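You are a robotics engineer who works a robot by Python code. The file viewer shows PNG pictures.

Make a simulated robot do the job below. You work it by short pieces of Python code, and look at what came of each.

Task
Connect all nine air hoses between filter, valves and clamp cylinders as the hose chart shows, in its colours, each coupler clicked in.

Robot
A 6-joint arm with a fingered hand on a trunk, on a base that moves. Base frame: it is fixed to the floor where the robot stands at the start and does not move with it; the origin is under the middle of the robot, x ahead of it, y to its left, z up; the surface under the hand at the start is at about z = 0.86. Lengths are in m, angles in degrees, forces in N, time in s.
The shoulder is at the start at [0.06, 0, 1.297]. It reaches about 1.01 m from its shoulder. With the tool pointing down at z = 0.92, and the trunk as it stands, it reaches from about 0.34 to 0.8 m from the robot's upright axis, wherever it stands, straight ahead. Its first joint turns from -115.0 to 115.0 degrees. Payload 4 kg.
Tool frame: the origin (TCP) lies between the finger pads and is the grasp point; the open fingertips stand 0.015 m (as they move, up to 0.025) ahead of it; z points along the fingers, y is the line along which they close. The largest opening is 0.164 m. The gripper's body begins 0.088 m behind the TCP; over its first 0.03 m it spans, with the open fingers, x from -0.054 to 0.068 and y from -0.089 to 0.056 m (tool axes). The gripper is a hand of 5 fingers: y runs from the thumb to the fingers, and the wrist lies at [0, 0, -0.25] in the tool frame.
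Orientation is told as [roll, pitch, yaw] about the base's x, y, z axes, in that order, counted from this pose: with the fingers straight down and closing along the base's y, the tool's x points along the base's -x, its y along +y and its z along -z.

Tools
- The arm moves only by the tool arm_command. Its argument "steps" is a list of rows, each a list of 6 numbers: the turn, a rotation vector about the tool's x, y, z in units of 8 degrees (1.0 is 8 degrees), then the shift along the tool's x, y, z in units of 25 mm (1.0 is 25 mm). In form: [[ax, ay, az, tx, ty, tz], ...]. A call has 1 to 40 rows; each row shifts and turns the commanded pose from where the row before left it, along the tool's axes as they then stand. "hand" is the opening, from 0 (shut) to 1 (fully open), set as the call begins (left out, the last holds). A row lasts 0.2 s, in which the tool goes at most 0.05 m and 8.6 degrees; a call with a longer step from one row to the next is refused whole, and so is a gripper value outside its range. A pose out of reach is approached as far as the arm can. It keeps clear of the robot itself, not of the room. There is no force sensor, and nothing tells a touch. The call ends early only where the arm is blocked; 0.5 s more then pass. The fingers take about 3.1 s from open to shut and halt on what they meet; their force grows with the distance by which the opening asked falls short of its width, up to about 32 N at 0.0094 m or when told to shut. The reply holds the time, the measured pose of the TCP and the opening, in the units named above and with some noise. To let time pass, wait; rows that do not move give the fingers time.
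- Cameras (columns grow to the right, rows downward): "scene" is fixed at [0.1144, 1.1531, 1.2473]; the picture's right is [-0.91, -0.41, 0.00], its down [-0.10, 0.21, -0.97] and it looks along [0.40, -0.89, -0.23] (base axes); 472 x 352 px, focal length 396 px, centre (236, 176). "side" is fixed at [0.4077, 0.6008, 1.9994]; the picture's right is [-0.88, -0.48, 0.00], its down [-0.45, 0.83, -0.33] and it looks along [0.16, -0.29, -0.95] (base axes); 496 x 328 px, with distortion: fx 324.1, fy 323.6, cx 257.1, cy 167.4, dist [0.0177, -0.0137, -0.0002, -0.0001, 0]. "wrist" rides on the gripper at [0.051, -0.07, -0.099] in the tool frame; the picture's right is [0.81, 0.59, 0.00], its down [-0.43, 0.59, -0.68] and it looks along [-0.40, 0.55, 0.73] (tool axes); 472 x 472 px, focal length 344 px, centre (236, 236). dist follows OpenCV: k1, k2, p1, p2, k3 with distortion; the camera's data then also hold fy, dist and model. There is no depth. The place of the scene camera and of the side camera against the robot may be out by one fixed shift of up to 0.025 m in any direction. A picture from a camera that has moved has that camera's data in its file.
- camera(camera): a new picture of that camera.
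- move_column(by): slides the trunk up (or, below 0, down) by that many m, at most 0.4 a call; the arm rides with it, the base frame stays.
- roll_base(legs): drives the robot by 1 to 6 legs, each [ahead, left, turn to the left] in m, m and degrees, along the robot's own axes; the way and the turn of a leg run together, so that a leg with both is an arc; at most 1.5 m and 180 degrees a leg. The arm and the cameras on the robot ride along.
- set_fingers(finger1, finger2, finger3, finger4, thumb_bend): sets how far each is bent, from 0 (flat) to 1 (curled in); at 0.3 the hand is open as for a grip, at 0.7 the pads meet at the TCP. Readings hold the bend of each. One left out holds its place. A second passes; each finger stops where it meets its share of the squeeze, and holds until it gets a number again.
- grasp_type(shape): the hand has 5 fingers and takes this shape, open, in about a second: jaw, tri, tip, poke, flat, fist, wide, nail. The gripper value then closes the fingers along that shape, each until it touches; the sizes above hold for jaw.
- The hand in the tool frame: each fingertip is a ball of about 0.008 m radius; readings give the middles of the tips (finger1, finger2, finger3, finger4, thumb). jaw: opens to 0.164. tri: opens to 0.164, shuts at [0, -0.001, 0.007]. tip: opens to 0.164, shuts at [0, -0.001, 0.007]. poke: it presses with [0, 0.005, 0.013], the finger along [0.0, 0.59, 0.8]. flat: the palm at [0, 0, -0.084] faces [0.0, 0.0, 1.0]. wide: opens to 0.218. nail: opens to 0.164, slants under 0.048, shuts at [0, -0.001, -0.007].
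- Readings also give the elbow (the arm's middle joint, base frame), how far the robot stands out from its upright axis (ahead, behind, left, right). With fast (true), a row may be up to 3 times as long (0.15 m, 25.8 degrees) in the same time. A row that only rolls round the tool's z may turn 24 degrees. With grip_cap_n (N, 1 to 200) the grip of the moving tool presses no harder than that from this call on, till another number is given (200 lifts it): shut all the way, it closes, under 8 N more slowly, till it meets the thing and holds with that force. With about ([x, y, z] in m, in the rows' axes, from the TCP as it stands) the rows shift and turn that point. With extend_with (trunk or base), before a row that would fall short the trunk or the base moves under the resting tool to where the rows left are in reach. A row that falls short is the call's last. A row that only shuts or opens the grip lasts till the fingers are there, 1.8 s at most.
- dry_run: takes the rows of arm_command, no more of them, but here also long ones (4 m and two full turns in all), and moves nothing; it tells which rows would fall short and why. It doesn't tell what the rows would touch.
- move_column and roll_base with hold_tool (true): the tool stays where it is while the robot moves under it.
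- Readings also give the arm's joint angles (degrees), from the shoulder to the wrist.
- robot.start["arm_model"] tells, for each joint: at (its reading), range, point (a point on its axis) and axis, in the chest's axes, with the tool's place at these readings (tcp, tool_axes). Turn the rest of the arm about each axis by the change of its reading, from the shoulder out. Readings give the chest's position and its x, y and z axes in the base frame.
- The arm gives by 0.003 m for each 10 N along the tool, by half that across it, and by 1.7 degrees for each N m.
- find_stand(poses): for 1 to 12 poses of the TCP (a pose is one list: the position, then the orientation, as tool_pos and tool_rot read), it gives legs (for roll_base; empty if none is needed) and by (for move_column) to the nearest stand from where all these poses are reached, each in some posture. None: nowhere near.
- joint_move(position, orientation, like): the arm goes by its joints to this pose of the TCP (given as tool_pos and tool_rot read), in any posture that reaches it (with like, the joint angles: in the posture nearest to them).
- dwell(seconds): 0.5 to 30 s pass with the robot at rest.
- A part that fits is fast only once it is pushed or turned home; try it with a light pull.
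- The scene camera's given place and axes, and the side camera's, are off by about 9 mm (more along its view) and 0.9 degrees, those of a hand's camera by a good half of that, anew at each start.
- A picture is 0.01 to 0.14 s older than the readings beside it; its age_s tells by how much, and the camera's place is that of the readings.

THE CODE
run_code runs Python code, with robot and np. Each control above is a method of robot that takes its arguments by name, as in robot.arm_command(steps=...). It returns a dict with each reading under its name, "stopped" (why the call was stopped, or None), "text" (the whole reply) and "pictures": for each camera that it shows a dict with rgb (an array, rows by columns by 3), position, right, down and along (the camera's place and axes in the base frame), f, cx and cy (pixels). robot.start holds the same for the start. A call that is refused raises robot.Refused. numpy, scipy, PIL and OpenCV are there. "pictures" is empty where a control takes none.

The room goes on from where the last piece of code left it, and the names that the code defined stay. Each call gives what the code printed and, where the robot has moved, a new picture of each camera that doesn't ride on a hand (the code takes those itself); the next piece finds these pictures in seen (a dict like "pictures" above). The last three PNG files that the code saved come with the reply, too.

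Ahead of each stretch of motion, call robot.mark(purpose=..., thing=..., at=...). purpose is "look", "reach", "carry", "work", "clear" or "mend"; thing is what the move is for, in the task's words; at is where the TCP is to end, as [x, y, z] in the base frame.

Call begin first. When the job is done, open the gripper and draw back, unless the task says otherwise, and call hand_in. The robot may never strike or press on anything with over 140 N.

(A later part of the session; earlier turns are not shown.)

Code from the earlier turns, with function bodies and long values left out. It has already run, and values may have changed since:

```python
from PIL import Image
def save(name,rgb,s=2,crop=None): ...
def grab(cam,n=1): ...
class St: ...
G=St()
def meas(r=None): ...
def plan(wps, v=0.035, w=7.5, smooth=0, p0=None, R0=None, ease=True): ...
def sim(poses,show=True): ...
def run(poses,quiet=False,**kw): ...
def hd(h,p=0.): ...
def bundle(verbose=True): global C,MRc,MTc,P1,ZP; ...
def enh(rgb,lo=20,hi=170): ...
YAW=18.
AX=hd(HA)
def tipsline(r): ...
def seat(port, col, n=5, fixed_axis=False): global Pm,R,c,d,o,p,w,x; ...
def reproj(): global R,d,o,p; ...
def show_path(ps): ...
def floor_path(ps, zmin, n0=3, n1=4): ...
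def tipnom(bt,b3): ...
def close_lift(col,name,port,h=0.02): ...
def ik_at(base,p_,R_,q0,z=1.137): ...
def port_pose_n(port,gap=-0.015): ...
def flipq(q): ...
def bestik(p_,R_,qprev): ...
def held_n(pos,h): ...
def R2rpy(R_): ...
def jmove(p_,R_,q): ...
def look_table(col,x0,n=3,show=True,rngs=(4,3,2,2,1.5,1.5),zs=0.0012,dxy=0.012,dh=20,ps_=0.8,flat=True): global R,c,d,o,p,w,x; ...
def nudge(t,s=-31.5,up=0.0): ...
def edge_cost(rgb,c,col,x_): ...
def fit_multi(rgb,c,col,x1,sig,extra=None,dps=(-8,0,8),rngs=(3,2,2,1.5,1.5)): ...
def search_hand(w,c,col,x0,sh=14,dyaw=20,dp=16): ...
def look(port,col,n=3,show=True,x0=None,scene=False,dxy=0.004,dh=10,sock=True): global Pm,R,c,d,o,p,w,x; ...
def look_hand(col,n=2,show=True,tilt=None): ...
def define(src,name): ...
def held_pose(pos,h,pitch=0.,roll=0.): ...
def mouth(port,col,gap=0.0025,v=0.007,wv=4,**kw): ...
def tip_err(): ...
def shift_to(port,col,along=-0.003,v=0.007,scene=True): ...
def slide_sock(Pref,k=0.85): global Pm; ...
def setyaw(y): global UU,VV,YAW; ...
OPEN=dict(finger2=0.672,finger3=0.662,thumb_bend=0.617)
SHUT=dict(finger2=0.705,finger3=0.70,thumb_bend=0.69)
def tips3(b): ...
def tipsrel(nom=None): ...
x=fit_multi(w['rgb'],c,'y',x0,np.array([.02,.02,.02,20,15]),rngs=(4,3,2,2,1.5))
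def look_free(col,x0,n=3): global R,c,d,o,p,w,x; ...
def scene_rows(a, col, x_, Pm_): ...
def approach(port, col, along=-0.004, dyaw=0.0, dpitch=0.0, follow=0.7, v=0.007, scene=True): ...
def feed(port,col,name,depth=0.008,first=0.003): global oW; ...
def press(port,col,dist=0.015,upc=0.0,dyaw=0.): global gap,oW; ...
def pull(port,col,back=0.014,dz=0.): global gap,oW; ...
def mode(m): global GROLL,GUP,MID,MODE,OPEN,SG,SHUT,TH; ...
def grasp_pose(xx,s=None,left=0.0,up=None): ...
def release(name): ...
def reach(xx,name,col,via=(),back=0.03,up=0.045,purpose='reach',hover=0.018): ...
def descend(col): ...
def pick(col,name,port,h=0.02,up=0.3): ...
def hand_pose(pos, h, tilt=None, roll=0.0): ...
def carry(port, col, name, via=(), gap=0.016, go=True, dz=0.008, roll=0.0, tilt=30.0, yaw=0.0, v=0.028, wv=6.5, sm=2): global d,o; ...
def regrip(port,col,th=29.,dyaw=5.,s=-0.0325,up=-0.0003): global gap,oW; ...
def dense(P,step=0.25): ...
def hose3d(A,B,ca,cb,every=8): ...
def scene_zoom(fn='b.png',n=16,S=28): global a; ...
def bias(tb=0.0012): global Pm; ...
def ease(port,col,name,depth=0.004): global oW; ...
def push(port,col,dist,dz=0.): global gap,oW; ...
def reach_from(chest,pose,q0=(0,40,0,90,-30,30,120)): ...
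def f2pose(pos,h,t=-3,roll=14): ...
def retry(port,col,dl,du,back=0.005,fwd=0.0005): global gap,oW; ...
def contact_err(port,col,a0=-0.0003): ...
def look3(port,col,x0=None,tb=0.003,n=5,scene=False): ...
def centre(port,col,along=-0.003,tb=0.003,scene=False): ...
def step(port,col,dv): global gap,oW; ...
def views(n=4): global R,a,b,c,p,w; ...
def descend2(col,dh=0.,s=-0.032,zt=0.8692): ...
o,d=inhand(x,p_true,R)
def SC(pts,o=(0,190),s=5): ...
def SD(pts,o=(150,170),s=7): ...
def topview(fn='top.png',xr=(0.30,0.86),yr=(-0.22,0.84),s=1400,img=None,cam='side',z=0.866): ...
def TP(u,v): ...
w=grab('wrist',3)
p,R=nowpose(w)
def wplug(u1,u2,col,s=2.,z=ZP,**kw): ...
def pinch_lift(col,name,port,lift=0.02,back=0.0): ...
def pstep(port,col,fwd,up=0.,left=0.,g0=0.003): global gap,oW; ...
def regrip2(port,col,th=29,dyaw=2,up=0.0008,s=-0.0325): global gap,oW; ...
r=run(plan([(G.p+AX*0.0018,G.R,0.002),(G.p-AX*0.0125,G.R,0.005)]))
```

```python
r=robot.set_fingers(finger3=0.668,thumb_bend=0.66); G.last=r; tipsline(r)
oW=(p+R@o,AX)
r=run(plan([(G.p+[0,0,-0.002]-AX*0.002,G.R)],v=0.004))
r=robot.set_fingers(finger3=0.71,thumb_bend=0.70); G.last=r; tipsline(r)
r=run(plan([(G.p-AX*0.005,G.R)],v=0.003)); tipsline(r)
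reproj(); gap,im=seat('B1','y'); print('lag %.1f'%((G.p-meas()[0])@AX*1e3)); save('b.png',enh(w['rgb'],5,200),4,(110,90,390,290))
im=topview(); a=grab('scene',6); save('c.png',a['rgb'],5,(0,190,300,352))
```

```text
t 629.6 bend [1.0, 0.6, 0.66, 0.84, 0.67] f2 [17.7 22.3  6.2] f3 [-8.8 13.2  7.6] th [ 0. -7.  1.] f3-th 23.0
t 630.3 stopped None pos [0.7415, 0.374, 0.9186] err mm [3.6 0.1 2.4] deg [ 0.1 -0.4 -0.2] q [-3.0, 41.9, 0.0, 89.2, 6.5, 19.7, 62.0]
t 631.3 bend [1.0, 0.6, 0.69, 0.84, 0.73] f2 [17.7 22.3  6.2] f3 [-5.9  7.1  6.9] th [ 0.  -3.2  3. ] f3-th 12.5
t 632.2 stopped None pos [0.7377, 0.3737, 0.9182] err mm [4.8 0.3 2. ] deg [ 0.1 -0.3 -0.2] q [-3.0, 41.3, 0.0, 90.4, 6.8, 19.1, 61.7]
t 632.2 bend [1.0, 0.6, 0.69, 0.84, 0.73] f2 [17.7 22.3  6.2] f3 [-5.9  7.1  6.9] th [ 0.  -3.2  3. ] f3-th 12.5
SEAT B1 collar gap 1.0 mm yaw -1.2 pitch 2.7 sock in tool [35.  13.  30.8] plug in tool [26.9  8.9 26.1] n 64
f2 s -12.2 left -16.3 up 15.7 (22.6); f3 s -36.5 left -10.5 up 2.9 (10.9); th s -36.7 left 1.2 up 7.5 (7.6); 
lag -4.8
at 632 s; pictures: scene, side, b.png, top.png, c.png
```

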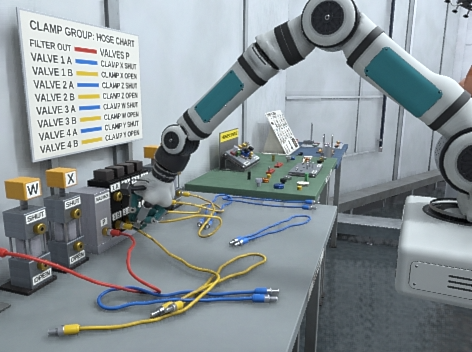

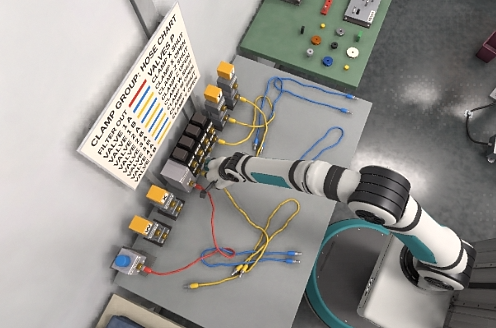

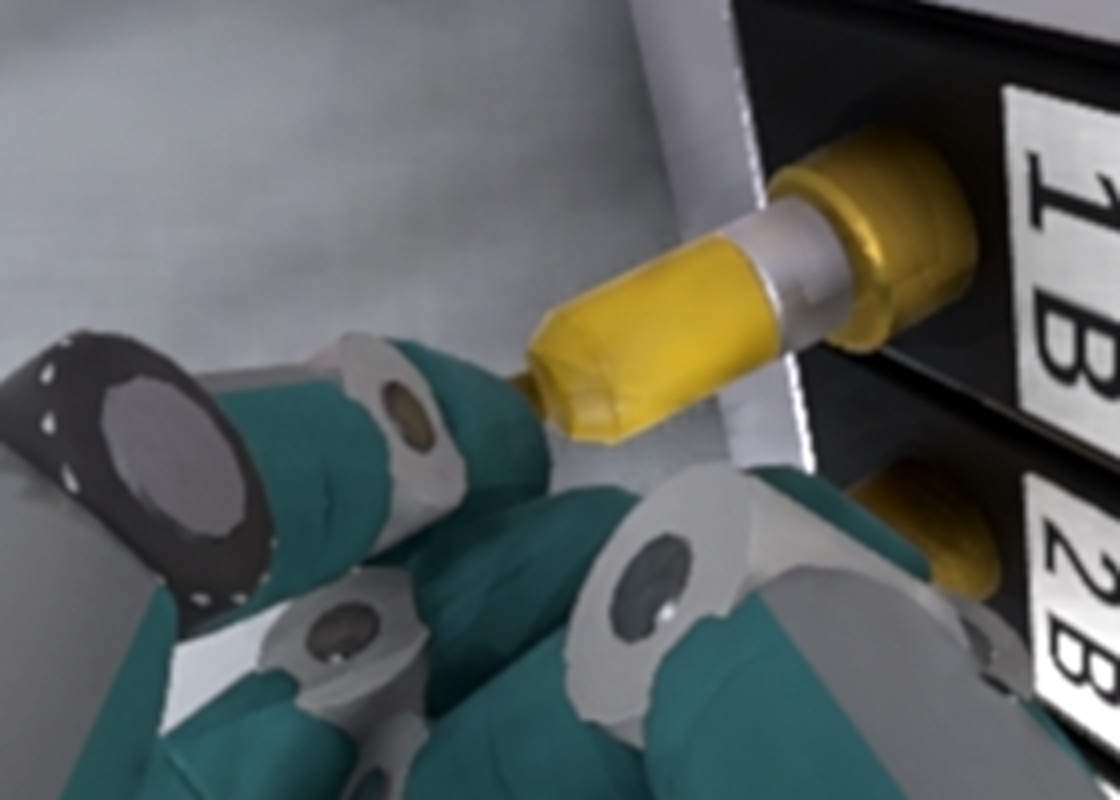

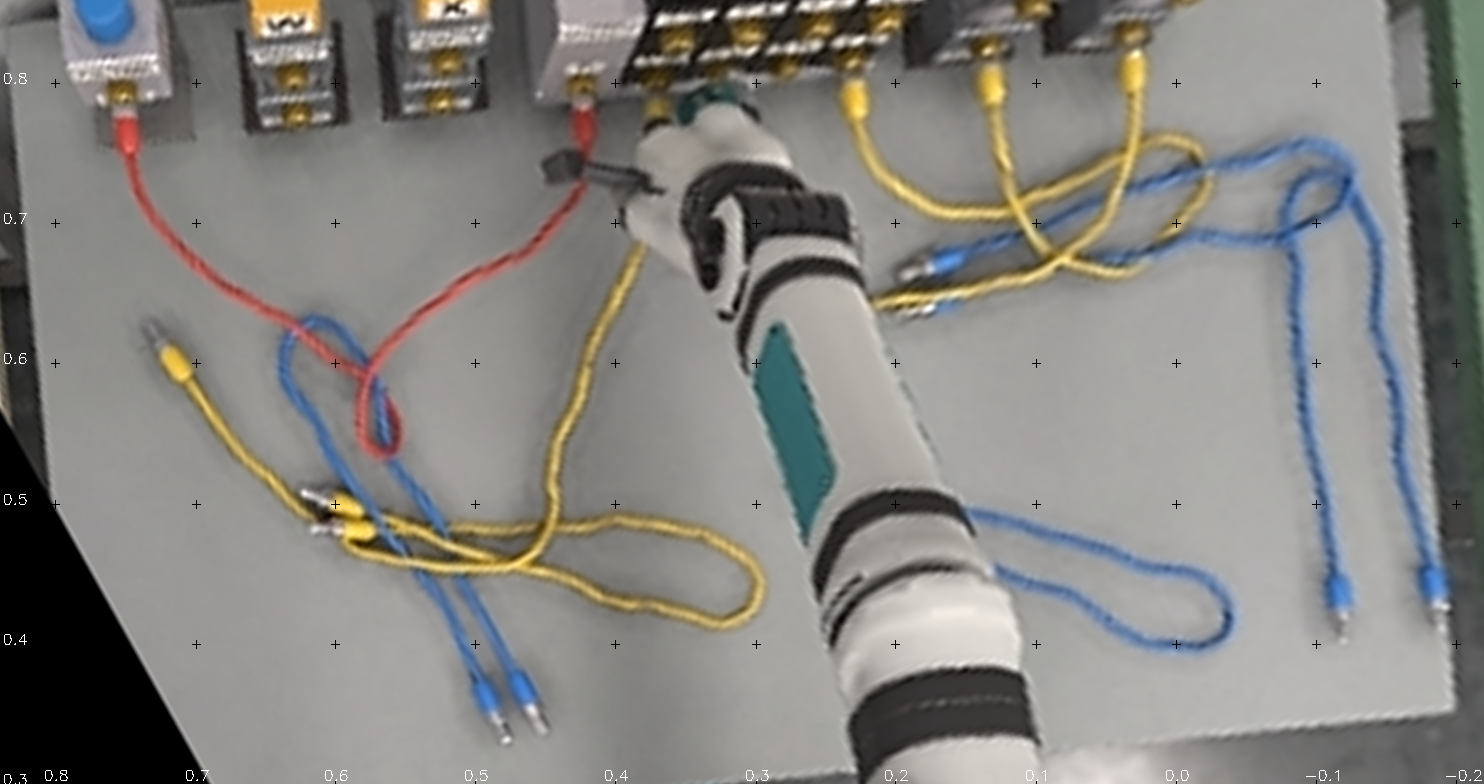

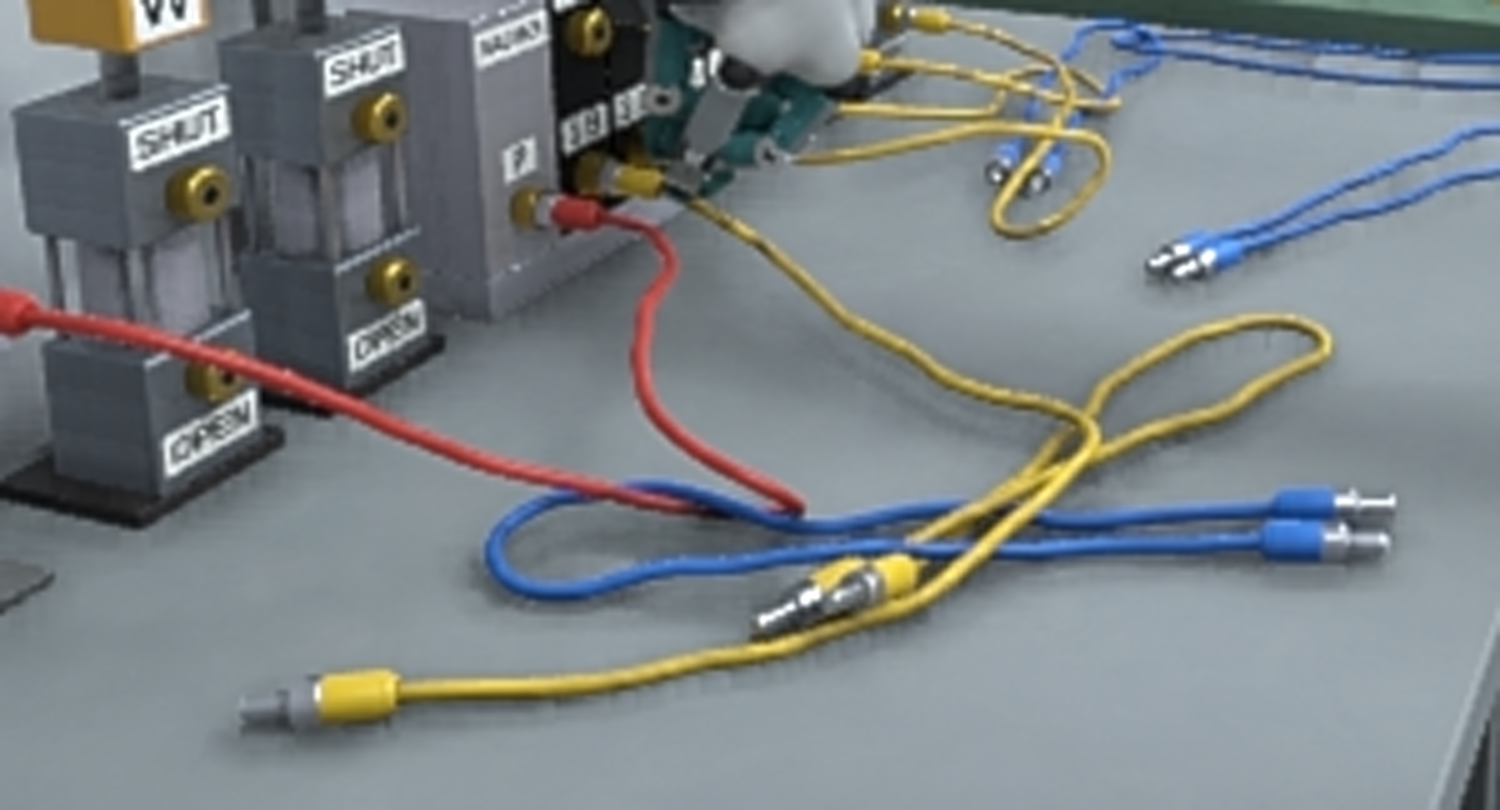

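```python
def tplug(us,ut):
    a_,b_=TP(*us),TP(*ut); h0=np.degrees(np.arctan2(*(b_-a_)[[1,0]])); return np.r_[a_+0.0115*hd(h0)[:2],ZP,h0,0]
xx=tplug((176,364),(150,324)); print(xx)
robot.mark(purpose='clear',thing='yellow hose coupler at valve 1B',at=[float(v) for v in G.p+[-0.03,0,0.045]])
r=robot.set_fingers(finger2=0.61,finger3=OPEN['finger3'],thumb_bend=0.663); G.last=r; tipsline(r)
ps=floor_path(reach(xx,'yellow hose coupler for X OPEN','y',back=0.03,up=0.06),0.99); Q,e=sim(ps); show_path(ps)
```

```text
[ 0.6096421   0.72055308  0.8685479  33.02386756  0.        ]
t 633.1 bend [1.0, 0.61, 0.66, 0.84, 0.67] f2 [16.1 21.   5.6] f3 [-9.7 13.7  6.8] th [-0.2 -8.6  1.1] f3-th 24.9
rows 19 qmin [-34.  31.  91.  -3.  15.  62.] qmax [ -3.  41. 101.   6.  22.  76.]  zmin 0.895 zmax 0.972
rows 19 min [-34.  29.   0.  91.  -3.  15.  62.] max [ -3.  41.   0. 100.   6.  24.  76.] end [-34.  39.   0.  99.  -3.  15.  76.] err 0.0 maxstep 3.7
[[ 0.732  0.373  0.919  7.612]
 [ 0.716  0.372  0.964  7.612]
 [ 0.685  0.433  0.99  12.179]
 [ 0.658  0.532  0.99  19.573]
 [ 0.616  0.626  0.986 27.019]
 [ 0.575  0.696  0.927 32.899]
 [ 0.58   0.701  0.895 33.024]]
at 633 s; pictures: scene, side
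```

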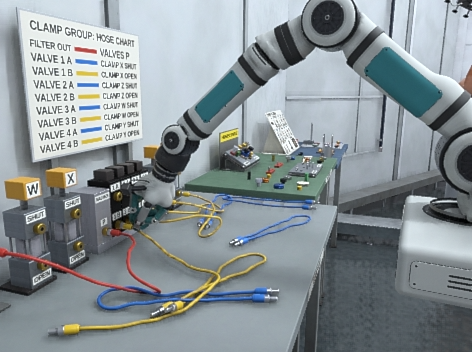

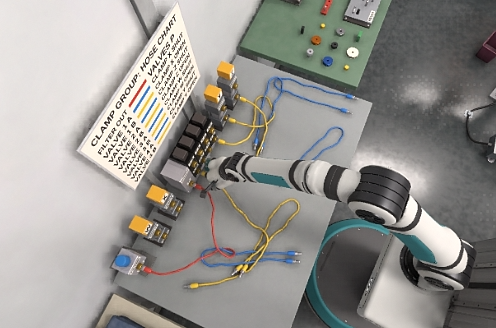

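```python
r=run(ps); tipsline(r); look_table('y',xx); save('c.png',w['rgb'],2)
Image.open('a.png').save('d.png')
if (np.abs(x[:2]-xx[:2]).max()<0.012) and abs(x[3]-xx[3])<12:
    t=descend2('y',s=-0.031,zt=0.8688); print(tipsrel().round(1))
```

```text
t 637.2 stopped None pos [0.5832, 0.7027, 0.8946] err mm [ 2.9  1.4 -0.8] deg [-0.1 -0.3 -0.1] q [-34.1, 38.8, 0.0, 98.6, -2.9, 14.4, 75.8]
t 637.2 bend [1.0, 0.61, 0.66, 0.84, 0.67] f2 [16.1 21.   5.6] f3 [-9.7 13.7  6.8] th [ -0.3 -15.2   7.3] f3-th 30.4
off [ 3.5  2.1 -0.7] fit [0.6107 0.7251 0.8686] [36.1  1. ] {'s': (28, -0.0), 'f': (15, 0.26), 'h': (6, -0.15), 'c': (14, 0.15), 'n': (18, 0.1), 'e': (10, -0.32), 't': (7, 0.02)} sd [0.25 0.08 0.33 0.22 0.34]
a.png crop (90, 20, 400, 300) s 3
t 638.7 stopped None pos [0.5846, 0.7051, 0.8779] err mm [2.8 0.9 0.8] deg [-0.  -0.2 -0.2] q [-33.6, 41.1, 0.0, 97.5, 5.0, 13.4, 65.0]
off [3.3 0.9 0.1] fit [0.6101 0.724  0.8696] [36.   0.8] {'s': (28, 0.01), 'f': (15, 0.17), 'h': (7, -0.54), 'c': (14, 0.08), 'n': (18, 0.07), 'e': (10, -0.25), 't': (7, -0.1)} sd [0.26 0.08 0.3  0.23 0.31]
a.png crop (90, 20, 400, 300) s 3
f3 [-32.7 -15.3  -0.5] th [-32.   13.5  -0.2] z 0.8696
[[ -9.2 -15.6  13. ]
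 [-32.  -15.4   1.3]
 [-31.8  13.3  -0.2]]
at 639 s; pictures: scene, side, d.png, a.png, b.png
```

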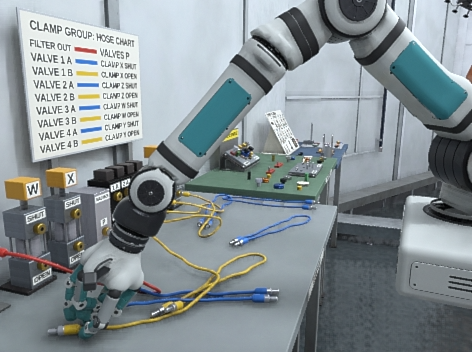

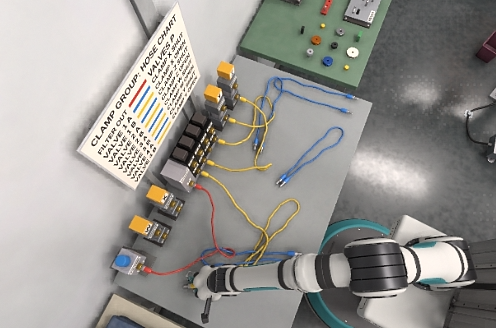

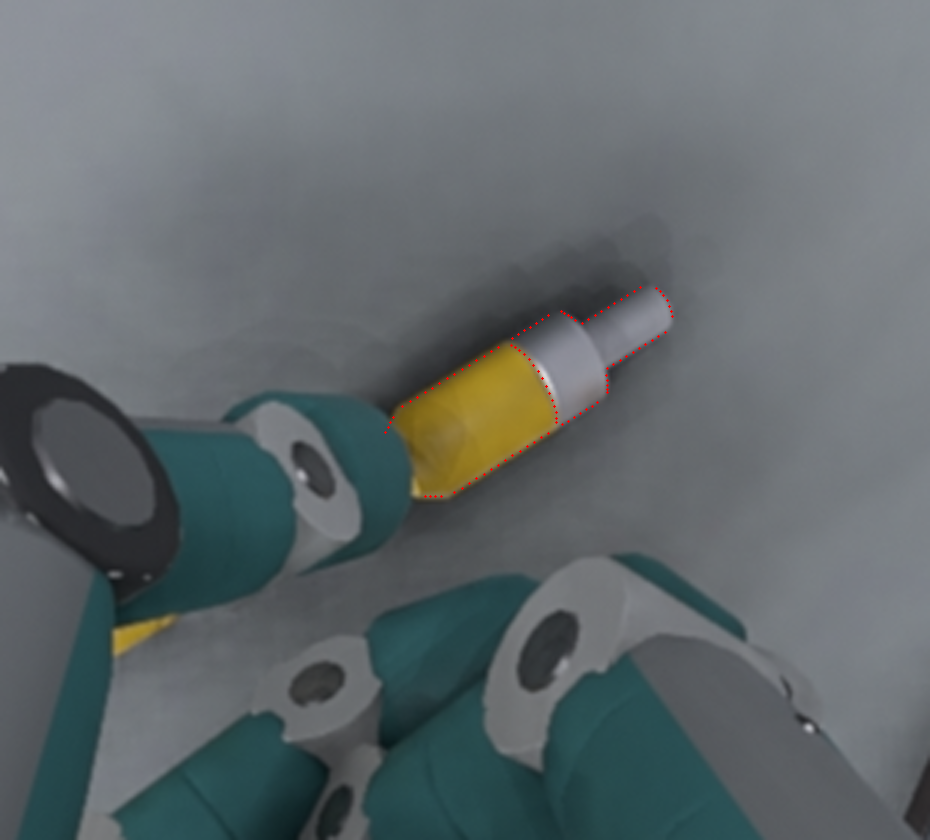

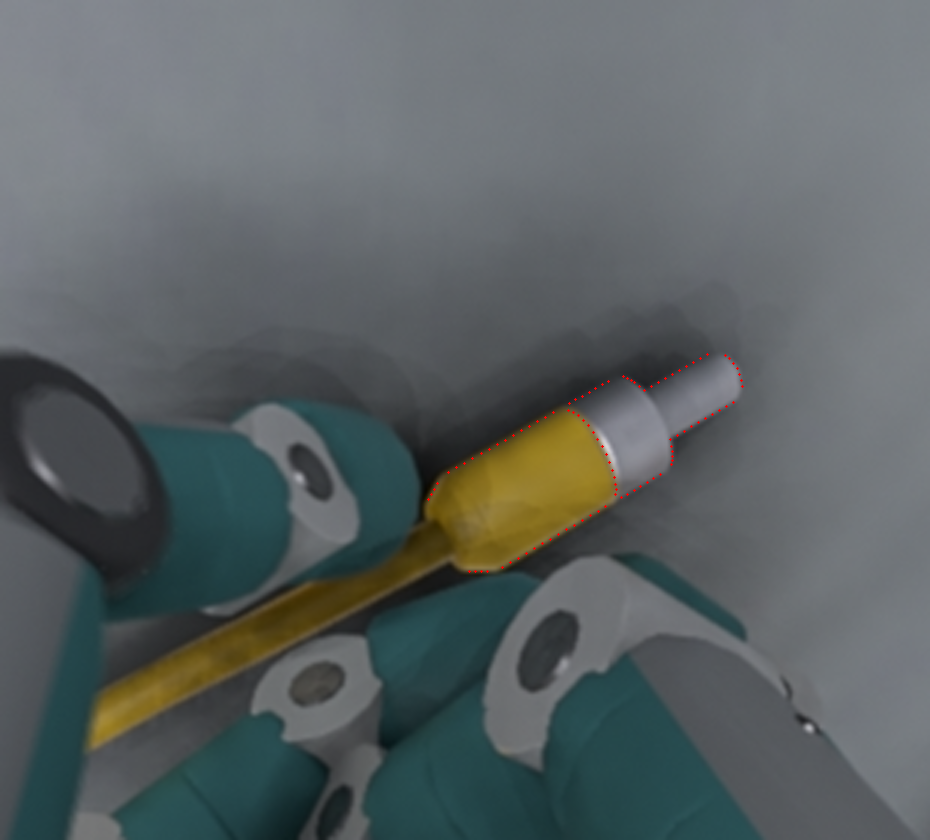

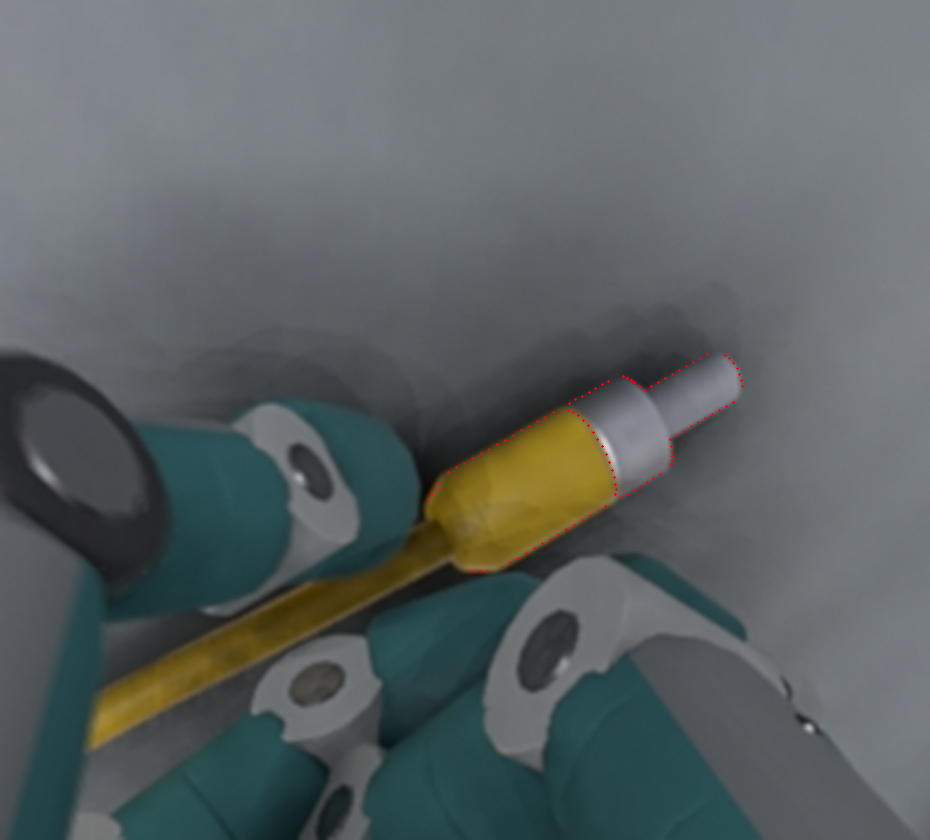

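```python
pinch_lift('y','yellow hose coupler to X OPEN','XO')
```

```text
t 643.4 bend [1.0, 0.61, 0.71, 0.84, 0.73] f2 [16.1 21.   5.6] f3 [-1.1  4.6  4.6] th [-0.2 -4.8  3.7] f3-th 9.5
t 644.6 stopped None pos [0.5853, 0.7038, 0.898] err mm [ 3.5 -0.4 -1.1] deg [-0.  -0.2 -0.2] q [-33.5, 38.7, 0.0, 97.9, 4.4, 15.4, 65.6]
t 644.6 bend [1.0, 0.61, 0.71, 0.84, 0.72] f2 [16.1 21.   5.6] f3 [-3.3  4.8  5.3] th [-0.2 -4.8  3.7] f3-th 10.2
costs [(34.1, np.float64(1.0)), (34.4, np.float64(0.9)), (34.4, np.float64(0.9)), (34.4, np.float64(0.9)), (34.5, np.float64(0.9))] fit [0.6141 0.7256 0.8675] [38.2  1. ] {'s': (28, -0.02), 'f': (15, 0.24), 'h': (4, 0.07), 'c': (13, 0.11), 'n': (19, 0.08), 'e': (10, -0.42), 't': (7, 0.12)} sd [0.3  0.08 0.39 0.26 0.43]
inhand [16.7  6.  43.7] tilt 27.0 yaw 2.2
f2 s -14.2 left -13.9 up 35.8 (38.4); f3 s -34.8 left -3.7 up 25.4 (25.7); th s -35.2 left 6.4 up 26.9 (27.6);
at 645 s; pictures: scene, side, a.png, c.png
```

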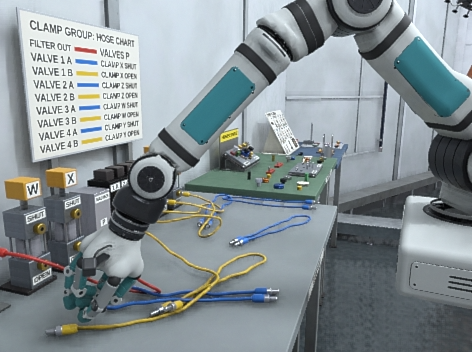

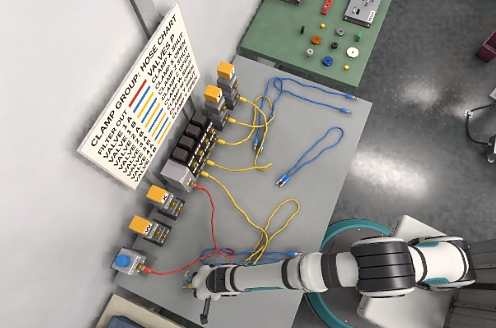

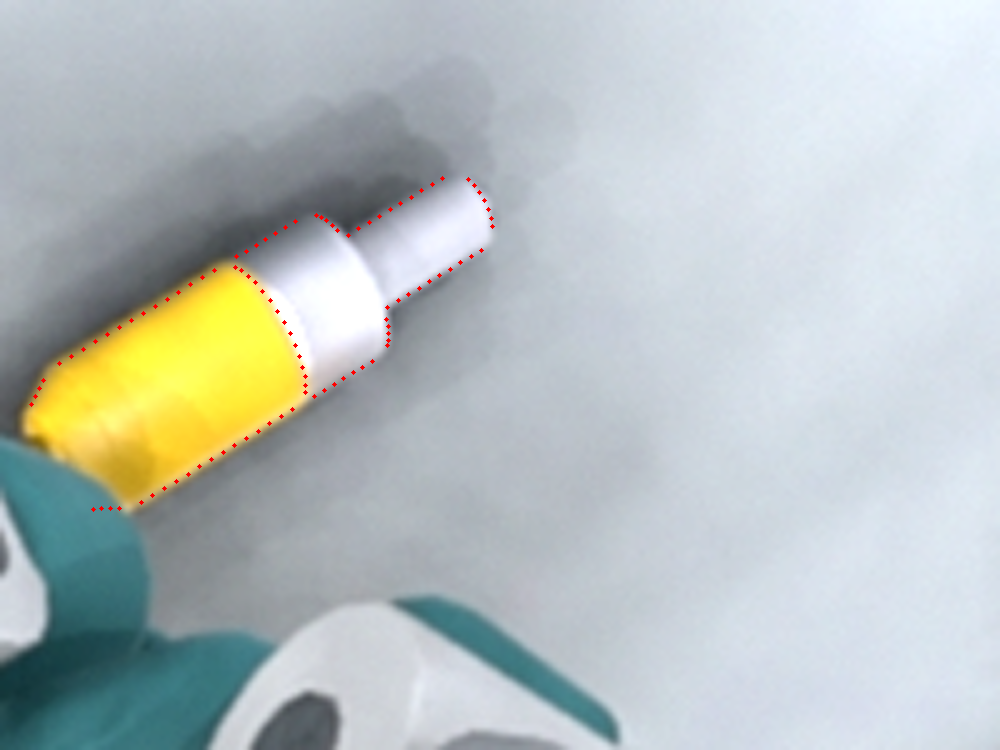

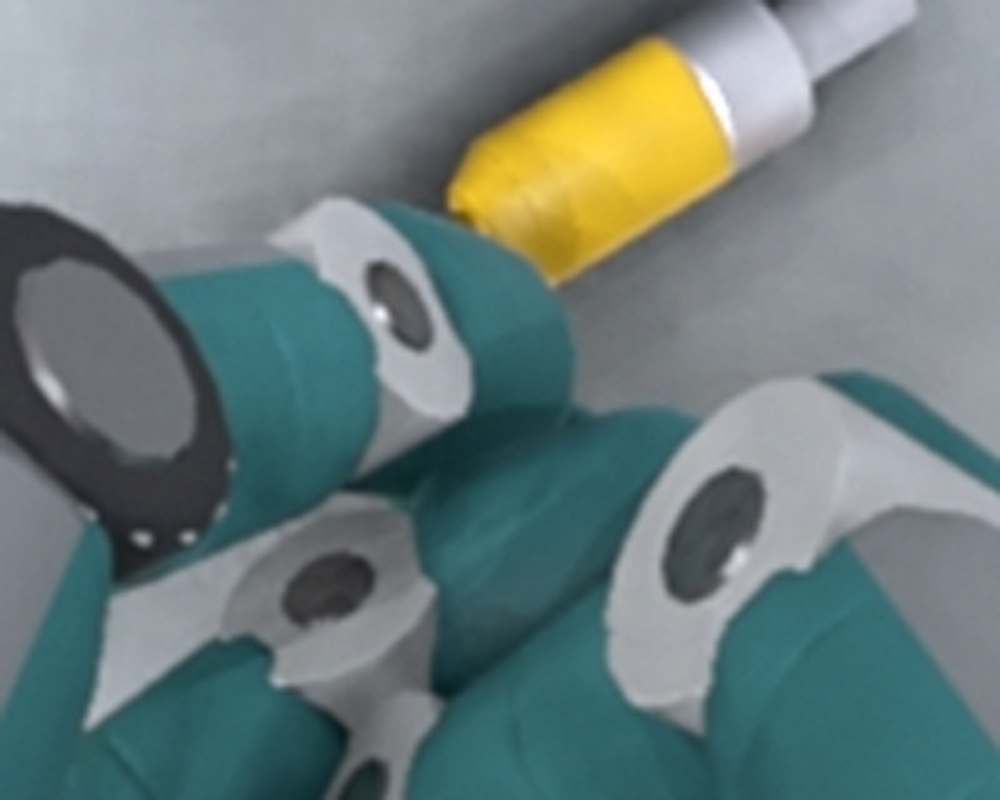

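```python
for i,(gp,gR,tp_,tr_,ft) in enumerate(G.log[:150]):
    ft=np.array(ft)*1e3
    print(i,np.round(tp_,3),np.round(tr_,0),'f2',ft[1].round(0),'f3',ft[2].round(0),'th',ft[4].round(0),'gap %.0f'%np.linalg.norm(ft[2]-ft[4]))
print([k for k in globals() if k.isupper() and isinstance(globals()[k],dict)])
```

```text
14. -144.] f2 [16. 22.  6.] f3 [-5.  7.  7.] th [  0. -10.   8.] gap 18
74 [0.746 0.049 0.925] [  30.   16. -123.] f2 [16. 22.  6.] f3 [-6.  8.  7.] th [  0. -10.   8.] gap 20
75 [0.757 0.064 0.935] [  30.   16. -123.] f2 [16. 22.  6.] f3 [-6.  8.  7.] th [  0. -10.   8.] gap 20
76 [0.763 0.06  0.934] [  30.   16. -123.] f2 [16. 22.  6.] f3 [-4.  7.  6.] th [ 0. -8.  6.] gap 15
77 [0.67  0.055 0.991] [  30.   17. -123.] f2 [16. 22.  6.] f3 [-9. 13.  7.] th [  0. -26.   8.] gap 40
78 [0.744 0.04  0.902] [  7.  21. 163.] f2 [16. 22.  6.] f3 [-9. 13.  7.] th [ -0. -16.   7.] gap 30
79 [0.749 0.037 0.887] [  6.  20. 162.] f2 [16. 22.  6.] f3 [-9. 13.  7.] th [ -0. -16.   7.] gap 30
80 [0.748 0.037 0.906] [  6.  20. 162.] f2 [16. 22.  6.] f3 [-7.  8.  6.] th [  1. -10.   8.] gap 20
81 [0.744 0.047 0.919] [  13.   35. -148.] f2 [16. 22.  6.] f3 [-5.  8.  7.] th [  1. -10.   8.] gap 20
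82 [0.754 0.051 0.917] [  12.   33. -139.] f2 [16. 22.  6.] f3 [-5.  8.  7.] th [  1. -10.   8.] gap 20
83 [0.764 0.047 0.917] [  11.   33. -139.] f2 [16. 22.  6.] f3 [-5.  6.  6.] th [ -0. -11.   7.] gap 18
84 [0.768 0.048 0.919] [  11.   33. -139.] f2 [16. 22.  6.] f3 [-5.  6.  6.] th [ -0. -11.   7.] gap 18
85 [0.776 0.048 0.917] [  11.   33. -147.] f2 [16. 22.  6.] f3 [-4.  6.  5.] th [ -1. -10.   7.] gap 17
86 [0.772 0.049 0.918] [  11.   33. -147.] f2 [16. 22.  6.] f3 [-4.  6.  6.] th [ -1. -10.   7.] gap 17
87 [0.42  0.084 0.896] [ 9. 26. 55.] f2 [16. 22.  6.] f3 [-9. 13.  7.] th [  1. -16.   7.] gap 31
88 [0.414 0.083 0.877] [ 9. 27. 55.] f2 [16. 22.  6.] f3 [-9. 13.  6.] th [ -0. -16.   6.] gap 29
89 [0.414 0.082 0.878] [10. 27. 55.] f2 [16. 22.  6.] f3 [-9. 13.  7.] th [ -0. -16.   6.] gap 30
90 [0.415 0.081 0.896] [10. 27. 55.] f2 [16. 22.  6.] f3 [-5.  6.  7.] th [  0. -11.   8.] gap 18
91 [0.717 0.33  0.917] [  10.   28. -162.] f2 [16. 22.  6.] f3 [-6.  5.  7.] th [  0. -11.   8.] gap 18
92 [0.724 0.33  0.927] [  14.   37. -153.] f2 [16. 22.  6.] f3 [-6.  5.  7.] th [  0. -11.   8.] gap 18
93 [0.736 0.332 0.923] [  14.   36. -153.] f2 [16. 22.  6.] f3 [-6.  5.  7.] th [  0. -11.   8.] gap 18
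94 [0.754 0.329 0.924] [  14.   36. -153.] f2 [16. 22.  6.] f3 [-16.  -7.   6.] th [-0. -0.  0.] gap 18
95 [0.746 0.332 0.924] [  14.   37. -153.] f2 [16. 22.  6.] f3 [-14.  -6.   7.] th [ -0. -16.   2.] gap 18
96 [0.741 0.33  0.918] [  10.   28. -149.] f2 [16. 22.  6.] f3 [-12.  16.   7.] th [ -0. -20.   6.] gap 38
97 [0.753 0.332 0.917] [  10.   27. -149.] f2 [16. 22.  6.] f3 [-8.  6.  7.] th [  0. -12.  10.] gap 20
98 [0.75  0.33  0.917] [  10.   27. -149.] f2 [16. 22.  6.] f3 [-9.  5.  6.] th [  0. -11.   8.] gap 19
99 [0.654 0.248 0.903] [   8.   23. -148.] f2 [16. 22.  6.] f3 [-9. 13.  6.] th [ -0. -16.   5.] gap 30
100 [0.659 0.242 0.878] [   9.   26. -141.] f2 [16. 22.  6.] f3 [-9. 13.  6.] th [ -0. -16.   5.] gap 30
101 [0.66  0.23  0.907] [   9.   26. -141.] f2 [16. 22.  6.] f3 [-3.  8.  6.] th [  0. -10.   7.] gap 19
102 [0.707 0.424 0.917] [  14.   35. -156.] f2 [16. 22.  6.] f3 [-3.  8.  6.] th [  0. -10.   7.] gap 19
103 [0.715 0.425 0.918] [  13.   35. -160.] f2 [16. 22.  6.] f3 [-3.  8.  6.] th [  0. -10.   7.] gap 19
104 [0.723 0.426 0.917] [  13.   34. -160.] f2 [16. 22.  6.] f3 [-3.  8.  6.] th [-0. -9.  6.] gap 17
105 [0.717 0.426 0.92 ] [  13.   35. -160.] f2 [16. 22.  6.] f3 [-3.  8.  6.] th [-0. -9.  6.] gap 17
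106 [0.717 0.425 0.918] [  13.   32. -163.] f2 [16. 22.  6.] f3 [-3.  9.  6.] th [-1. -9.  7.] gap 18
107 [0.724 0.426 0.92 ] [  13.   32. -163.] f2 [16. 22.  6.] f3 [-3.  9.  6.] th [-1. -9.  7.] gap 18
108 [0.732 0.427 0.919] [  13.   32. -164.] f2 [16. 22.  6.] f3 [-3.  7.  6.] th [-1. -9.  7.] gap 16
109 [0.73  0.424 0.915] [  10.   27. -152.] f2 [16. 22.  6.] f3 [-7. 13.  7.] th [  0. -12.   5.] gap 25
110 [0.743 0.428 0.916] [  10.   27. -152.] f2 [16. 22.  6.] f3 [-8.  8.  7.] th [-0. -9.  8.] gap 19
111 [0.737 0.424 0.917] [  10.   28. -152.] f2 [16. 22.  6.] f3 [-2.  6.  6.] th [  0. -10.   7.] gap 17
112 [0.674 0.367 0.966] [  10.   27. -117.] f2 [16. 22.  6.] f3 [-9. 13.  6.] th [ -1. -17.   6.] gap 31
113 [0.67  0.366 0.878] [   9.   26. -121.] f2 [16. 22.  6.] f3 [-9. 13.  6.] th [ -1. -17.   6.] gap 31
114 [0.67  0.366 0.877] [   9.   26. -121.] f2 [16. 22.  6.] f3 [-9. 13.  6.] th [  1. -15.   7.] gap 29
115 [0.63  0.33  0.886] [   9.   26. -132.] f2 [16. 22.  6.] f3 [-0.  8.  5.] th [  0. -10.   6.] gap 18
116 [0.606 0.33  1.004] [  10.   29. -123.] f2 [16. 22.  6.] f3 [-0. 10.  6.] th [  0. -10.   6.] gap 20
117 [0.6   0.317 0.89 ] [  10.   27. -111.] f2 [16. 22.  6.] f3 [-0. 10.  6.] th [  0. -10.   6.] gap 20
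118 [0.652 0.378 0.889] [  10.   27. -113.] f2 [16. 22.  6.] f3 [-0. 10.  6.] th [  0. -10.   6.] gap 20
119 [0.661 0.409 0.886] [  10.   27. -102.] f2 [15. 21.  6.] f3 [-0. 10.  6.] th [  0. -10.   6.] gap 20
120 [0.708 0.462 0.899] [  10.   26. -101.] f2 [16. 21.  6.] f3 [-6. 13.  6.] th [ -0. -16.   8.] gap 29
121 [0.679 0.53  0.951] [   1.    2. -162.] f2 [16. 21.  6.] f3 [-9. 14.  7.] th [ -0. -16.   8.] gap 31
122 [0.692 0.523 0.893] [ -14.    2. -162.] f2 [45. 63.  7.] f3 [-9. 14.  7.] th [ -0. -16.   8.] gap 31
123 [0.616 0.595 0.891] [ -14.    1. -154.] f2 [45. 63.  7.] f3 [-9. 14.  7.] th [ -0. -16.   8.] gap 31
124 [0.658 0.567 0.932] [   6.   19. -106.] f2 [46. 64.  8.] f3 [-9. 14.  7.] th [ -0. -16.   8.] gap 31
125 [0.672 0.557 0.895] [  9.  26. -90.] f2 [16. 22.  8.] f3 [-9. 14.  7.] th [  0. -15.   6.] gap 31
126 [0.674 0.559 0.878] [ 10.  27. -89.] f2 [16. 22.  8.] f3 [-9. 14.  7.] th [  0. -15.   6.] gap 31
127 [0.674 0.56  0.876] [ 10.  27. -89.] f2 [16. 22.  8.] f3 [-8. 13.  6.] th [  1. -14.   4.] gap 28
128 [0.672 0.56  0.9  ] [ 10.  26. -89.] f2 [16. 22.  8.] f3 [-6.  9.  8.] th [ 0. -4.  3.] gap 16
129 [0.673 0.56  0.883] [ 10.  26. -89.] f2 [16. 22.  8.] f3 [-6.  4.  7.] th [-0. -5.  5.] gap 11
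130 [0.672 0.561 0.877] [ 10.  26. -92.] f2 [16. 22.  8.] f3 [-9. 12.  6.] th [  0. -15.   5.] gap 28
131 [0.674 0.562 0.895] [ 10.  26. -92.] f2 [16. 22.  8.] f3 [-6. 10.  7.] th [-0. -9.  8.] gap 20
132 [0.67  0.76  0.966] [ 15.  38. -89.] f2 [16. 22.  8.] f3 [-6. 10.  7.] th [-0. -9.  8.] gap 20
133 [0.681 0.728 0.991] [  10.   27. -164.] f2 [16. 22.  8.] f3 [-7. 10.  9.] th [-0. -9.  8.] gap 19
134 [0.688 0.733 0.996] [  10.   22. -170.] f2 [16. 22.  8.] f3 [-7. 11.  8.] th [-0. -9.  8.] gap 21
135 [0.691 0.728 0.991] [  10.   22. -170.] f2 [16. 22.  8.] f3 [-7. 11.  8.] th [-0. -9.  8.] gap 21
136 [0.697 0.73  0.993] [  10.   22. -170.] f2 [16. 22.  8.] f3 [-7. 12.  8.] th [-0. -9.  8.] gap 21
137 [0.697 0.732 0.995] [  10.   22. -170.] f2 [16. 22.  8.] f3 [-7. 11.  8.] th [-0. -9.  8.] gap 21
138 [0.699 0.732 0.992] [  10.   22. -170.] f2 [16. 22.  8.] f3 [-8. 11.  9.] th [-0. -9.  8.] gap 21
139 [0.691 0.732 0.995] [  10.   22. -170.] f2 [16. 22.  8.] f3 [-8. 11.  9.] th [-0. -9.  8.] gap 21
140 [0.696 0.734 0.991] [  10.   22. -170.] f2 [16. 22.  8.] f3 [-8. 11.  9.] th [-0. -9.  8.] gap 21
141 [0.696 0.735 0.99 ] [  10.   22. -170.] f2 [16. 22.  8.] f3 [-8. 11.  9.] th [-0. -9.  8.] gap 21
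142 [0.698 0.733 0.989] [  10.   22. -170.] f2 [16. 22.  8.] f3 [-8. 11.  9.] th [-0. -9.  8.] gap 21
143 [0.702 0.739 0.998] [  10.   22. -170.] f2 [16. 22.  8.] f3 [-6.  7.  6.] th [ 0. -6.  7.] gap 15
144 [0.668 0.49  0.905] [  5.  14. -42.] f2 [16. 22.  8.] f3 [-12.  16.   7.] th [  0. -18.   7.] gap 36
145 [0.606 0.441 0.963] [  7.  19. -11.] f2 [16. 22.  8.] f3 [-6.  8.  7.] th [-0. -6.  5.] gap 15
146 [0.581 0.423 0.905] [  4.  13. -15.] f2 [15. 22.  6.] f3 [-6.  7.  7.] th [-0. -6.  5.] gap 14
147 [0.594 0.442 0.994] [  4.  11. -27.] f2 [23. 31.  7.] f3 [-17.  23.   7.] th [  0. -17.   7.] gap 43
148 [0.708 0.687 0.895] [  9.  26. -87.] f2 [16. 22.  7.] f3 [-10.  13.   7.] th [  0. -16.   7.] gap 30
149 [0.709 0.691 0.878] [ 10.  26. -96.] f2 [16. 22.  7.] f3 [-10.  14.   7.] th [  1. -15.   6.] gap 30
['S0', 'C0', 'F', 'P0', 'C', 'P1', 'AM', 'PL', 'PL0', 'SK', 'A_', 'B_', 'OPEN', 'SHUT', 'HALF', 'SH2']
at 645 s; pictures: none, as the robot has not moved
```

```python
for i,(gp,gR,tp_,tr_,ft) in enumerate(G.log[:74]):
    ft=np.array(ft)*1e3
    print(i,np.round(tp_,3),np.round(tr_,0).astype(int),'f2',ft[1].round(0).astype(int),'f3',ft[2].round(0).astype(int),'th',ft[4].round(0).astype(int),'f1',ft[0].round(0).astype(int),'gap %.0f'%np.linalg.norm(ft[2]-ft[4]))
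print(SHUT,YAW)
```

```text
0 [ 0.503 -0.023  0.92 ] [ 0 28 16] f2 [11 15  5] f3 [-11  15   7] th [  0 -37   7] f1 [-21   7 -46] gap 52
1 [ 0.485 -0.034  0.888] [ 6 28 14] f2 [11 15  5] f3 [-11  15   7] th [  0 -37   7] f1 [-21   7 -46] gap 52
2 [ 0.475 -0.041  0.88 ] [ 5 28 15] f2 [11 15  5] f3 [-9 15  7] th [  0 -37   5] f1 [-21   7 -46] gap 52
3 [ 0.476 -0.04   0.903] [ 6 28 15] f2 [7 7 8] f3 [-6  6  5] th [  0 -15  10] f1 [-21   7 -46] gap 22
4 [0.744 0.229 0.923] [   0   26 -168] f2 [7 7 8] f3 [-6  7  6] th [  0 -14   9] f1 [-21   7 -46] gap 22
5 [0.757 0.234 0.926] [ -13   21 -174] f2 [7 7 8] f3 [-4  1  3] th [  0 -10   7] f1 [-21   7 -46] gap 13
6 [0.717 0.221 0.916] [ 12  33 -66] f2 [13 16  7] f3 [-14  20   6] th [  0 -27   7] f1 [-21   7 -46] gap 49
7 [0.72  0.244 0.879] [ 12  33 -63] f2 [13 16  7] f3 [-12  19   6] th [  0 -24   5] f1 [-21   7 -46] gap 45
8 [0.72  0.244 0.879] [ 12  33 -63] f2 [11 15  6] f3 [-11  16   7] th [  0 -20   6] f1 [-21   7 -46] gap 38
9 [0.72  0.246 0.901] [ 13  33 -63] f2 [11 15  6] f3 [-11  16   7] th [  0 -21   7] f1 [-21   7 -46] gap 39
10 [0.72  0.247 0.88 ] [ 12  33 -63] f2 [11 15  6] f3 [-11  16   7] th [ -1 -19   8] f1 [-21   7 -46] gap 36
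11 [0.719 0.246 0.878] [ 13  33 -63] f2 [ 9 16  7] f3 [-5 17 11] th [ 0 -5  3] f1 [-21   7 -46] gap 24
12 [0.719 0.248 0.88 ] [ 12  33 -64] f2 [12 16  7] f3 [-10  17   8] th [  0 -24   7] f1 [-21   7 -46] gap 42
13 [0.722 0.25  0.88 ] [ 12  33 -63] f2 [12 16  7] f3 [-10  17   8] th [  0 -23   6] f1 [-21   7 -46] gap 41
14 [0.722 0.249 0.903] [ 12  33 -63] f2 [12 16  7] f3 [-11  12   9] th [-1 -6  3] f1 [-21   7 -46] gap 22
15 [0.724 0.249 0.883] [ 12  33 -63] f2 [12 16  7] f3 [-13  19   7] th [  0 -23   6] f1 [-21   7 -46] gap 44
16 [0.723 0.249 0.887] [ 12  33 -63] f2 [12 16  7] f3 [-8 12  7] th [ 0 -9  6] f1 [-21   7 -46] gap 23
17 [0.723 0.249 0.888] [ 12  33 -63] f2 [12 16  7] f3 [-6  8  8] th [-1 -8  5] f1 [-21   7 -46] gap 16
18 [0.72  0.247 0.88 ] [ 13  33 -63] f2 [12 16  7] f3 [-15  20   7] th [  0 -16   8] f1 [-21   7 -46] gap 38
19 [0.721 0.248 0.89 ] [ 12  33 -63] f2 [12 16  7] f3 [-4  9  6] th [  0 -14   5] f1 [-21   7 -46] gap 24
20 [0.743 0.239 0.921] [  11   30 -166] f2 [12 16  7] f3 [-6 10  8] th [  0 -12   3] f1 [-21   7 -46] gap 24
21 [0.756 0.241 0.92 ] [  10   27 -172] f2 [12 16  7] f3 [-6 10  8] th [  0 -12   2] f1 [-21   7 -46] gap 24
22 [0.766 0.243 0.919] [  10   27 -172] f2 [12 16  7] f3 [-6 10  8] th [  0 -12   3] f1 [-21   7 -46] gap 23
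23 [0.777 0.242 0.92 ] [  10   27 -172] f2 [12 16  7] f3 [-6 10  8] th [  0 -15   2] f1 [-21   7 -46] gap 26
24 [0.75  0.239 0.917] [  10   27 -172] f2 [12 16  7] f3 [-13  17   7] th [  1 -23   6] f1 [-21   7 -46] gap 43
25 [0.747 0.24  0.917] [  10   28 -154] f2 [12 16  7] f3 [-13  17   7] th [  1 -23   6] f1 [-21   7 -46] gap 43
26 [0.749 0.239 0.916] [  10   28 -154] f2 [12 16  7] f3 [-7  7  6] th [  0 -10   7] f1 [-21   7 -46] gap 19
27 [0.754 0.24  0.914] [  10   28 -154] f2 [12 17  7] f3 [-7  9  8] th [  0 -10   6] f1 [-21   7 -46] gap 20
28 [0.757 0.24  0.917] [  10   28 -154] f2 [12 15  6] f3 [-8  5  6] th [  0 -11   6] f1 [-21   7 -46] gap 18
29 [0.759 0.244 0.916] [  10   28 -154] f2 [13 19  8] f3 [-7 10  8] th [ 0 -5  4] f1 [-21   7 -46] gap 17
30 [0.754 0.24  0.917] [  10   28 -154] f2 [10 14  6] f3 [-1  8  5] th [  0 -11   6] f1 [-21   7 -46] gap 18
31 [ 0.501 -0.001  0.913] [11 29  6] f2 [12 17  6] f3 [-14  19   7] th [  0 -16   7] f1 [-21   7 -46] gap 38
32 [0.479 0.005 0.88 ] [10 29  5] f2 [12 17  6] f3 [-14  19   7] th [  0 -16   7] f1 [-21   7 -46] gap 38
33 [0.479 0.004 0.89 ] [10 30  5] f2 [12 17  6] f3 [-5  7  7] th [  0 -16   5] f1 [-21   7 -46] gap 24
34 [0.752 0.143 0.922] [   9   27 -170] f2 [13 18  6] f3 [-2 14  9] th [  0 -10   0] f1 [-21   7 -46] gap 26
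35 [0.763 0.152 0.918] [   8   24 -172] f2 [13 18  6] f3 [-2 14  9] th [-1 -9  1] f1 [-21   7 -46] gap 25
36 [0.766 0.15  0.916] [   8   23 -172] f2 [13 18  6] f3 [-3 14  9] th [-1 -9  1] f1 [-21   7 -46] gap 24
37 [0.767 0.151 0.918] [   6   18 -175] f2 [12 17  6] f3 [-3 14  9] th [-1 -9  1] f1 [-21   7 -46] gap 24
38 [0.777 0.151 0.917] [   6   18 -175] f2 [12 17  6] f3 [-3 15  9] th [ 0 -9 -1] f1 [-21   7 -46] gap 26
39 [0.777 0.152 0.916] [   6   18 -175] f2 [12 17  6] f3 [-4 15  8] th [ 0 -8 -1] f1 [-21   7 -46] gap 25
40 [0.761 0.144 0.916] [  11   28 -154] f2 [12 17  6] f3 [-13  18   7] th [  0 -22   7] f1 [-21   7 -46] gap 43
41 [0.771 0.146 0.916] [  10   28 -154] f2 [12 17  7] f3 [-6  6  7] th [  0 -11   5] f1 [-21   7 -46] gap 18
42 [0.767 0.146 0.917] [  10   29 -154] f2 [13 17  8] f3 [-6  9  7] th [ 0 -8  6] f1 [-21   7 -46] gap 18
43 [0.469 0.11  0.912] [11 31 65] f2 [12 16  7] f3 [-14  19   7] th [  0 -17   6] f1 [-21   7 -46] gap 39
44 [0.45  0.094 0.879] [11 31 69] f2 [12 16  7] f3 [-14  19   7] th [  0 -17   6] f1 [-21   7 -46] gap 39
45 [0.449 0.094 0.891] [11 31 69] f2 [12 16  7] f3 [-10  13   7] th [  0 -15   5] f1 [-21   7 -46] gap 29
46 [0.449 0.093 0.879] [11 31 69] f2 [12 16  7] f3 [-10  13   7] th [  0 -15   5] f1 [-21   7 -46] gap 29
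47 [0.45  0.093 0.889] [11 31 69] f2 [12 16  7] f3 [-4  6  7] th [ 0 -8 -1] f1 [-21   7 -46] gap 17
48 [0.457 0.084 0.893] [11 31 74] f2 [12 16  7] f3 [-13  19   8] th [  0 -18   6] f1 [-21   7 -46] gap 40
49 [0.455 0.084 0.881] [11 31 74] f2 [12 16  7] f3 [-13  19   8] th [  0 -18   6] f1 [-21   7 -46] gap 40
50 [0.456 0.084 0.892] [11 31 74] f2 [12 16  7] f3 [-2  6  5] th [  0 -16   3] f1 [-21   7 -46] gap 22
51 [0.458 0.084 0.878] [11 31 74] f2 [12 16  7] f3 [1 6 4] th [  0 -16   3] f1 [-21   7 -46] gap 22
52 [0.455 0.084 0.897] [12 31 74] f2 [12 16  7] f3 [-4  5  6] th [  0 -11  -1] f1 [-21   7 -46] gap 18
53 [0.462 0.082 0.88 ] [12 31 79] f2 [12 16  7] f3 [-13  18   6] th [  0 -20   7] f1 [-21   7 -46] gap 40
54 [0.458 0.084 0.878] [12 31 78] f2 [12 16  7] f3 [-13  18   6] th [  1 -20   5] f1 [-21   7 -46] gap 40
55 [0.459 0.083 0.881] [12 31 78] f2 [12 16  6] f3 [-14  20   7] th [  0 -19   5] f1 [-21   7 -46] gap 41
56 [0.484 0.053 0.89 ] [11 31 88] f2 [12 16  6] f3 [-13  18   7] th [  0 -20   6] f1 [-21   7 -46] gap 41
57 [0.484 0.053 0.88 ] [11 31 88] f2 [12 16  6] f3 [-13  18   7] th [  0 -20   6] f1 [-21   7 -46] gap 41
58 [0.484 0.052 0.9  ] [11 31 88] f2 [12 16  6] f3 [-10  11   6] th [  0 -16   4] f1 [-21   7 -46] gap 28
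59 [0.764 0.054 0.935] [   8   22 -162] f2 [12 16  6] f3 [-8 11  7] th [  0 -12   4] f1 [-21   7 -46] gap 25
60 [0.505 0.018 0.897] [11 30 78] f2 [12 16  6] f3 [-12  18   7] th [  0 -20   7] f1 [-21   7 -46] gap 40
61 [0.5   0.009 0.879] [11 30 80] f2 [12 16  6] f3 [-12  18   7] th [  0 -19   6] f1 [-21   7 -46] gap 39
62 [0.5   0.011 0.904] [11 30 80] f2 [12 16  6] f3 [-8 12  8] th [  0 -13   0] f1 [-21   7 -46] gap 27
63 [0.766 0.048 0.917] [   8   25 -166] f2 [12 16  6] f3 [-7  8  6] th [ -1 -14   6] f1 [-21   7 -46] gap 23
64 [0.581 0.046 1.009] [   8   25 -166] f2 [12 16  6] f3 [-13  18   7] th [  0 -20   6] f1 [-21   7 -46] gap 40
65 [0.52  0.008 0.899] [11 30 79] f2 [12 16  6] f3 [-13  18   7] th [  0 -20   6] f1 [-21   7 -46] gap 40
66 [0.516 0.003 0.88 ] [11 31 80] f2 [12 16  6] f3 [-12  18   7] th [  0 -20   6] f1 [-21   7 -46] gap 39
67 [0.516 0.003 0.904] [11 30 80] f2 [12 16  6] f3 [-5 10  9] th [  0 -16   4] f1 [-21   7 -46] gap 27
68 [0.68  0.129 0.955] [ 11  29 144] f2 [12 16  6] f3 [-3  9  8] th [  0 -16   4] f1 [-21   7 -46] gap 25
69 [0.684 0.063 0.913] [  4  12 128] f2 [16 22  6] f3 [-10  12   6] th [  0 -17   5] f1 [-21   7 -46] gap 31
70 [0.682 0.055 0.886] [  6  18 134] f2 [16 22  6] f3 [-10  12   6] th [  0 -17   5] f1 [-21   7 -46] gap 31
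71 [0.683 0.054 0.885] [  6  18 134] f2 [16 22  6] f3 [-10  12   6] th [  0 -17   5] f1 [-21   7 -46] gap 31
72 [0.684 0.054 0.915] [  6  18 134] f2 [16 22  6] f3 [-5  9  7] th [  0 -10   8] f1 [-21   7 -46] gap 20
73 [0.744 0.049 0.92 ] [  21   14 -144] f2 [16 22  6] f3 [-5  7  7] th [  0 -10   8] f1 [-21   7 -46] gap 18
{'finger3': 0.725, 'thumb_bend': 0.715} 18.0
at 645 s; pictures: none, as the robot has not moved
```

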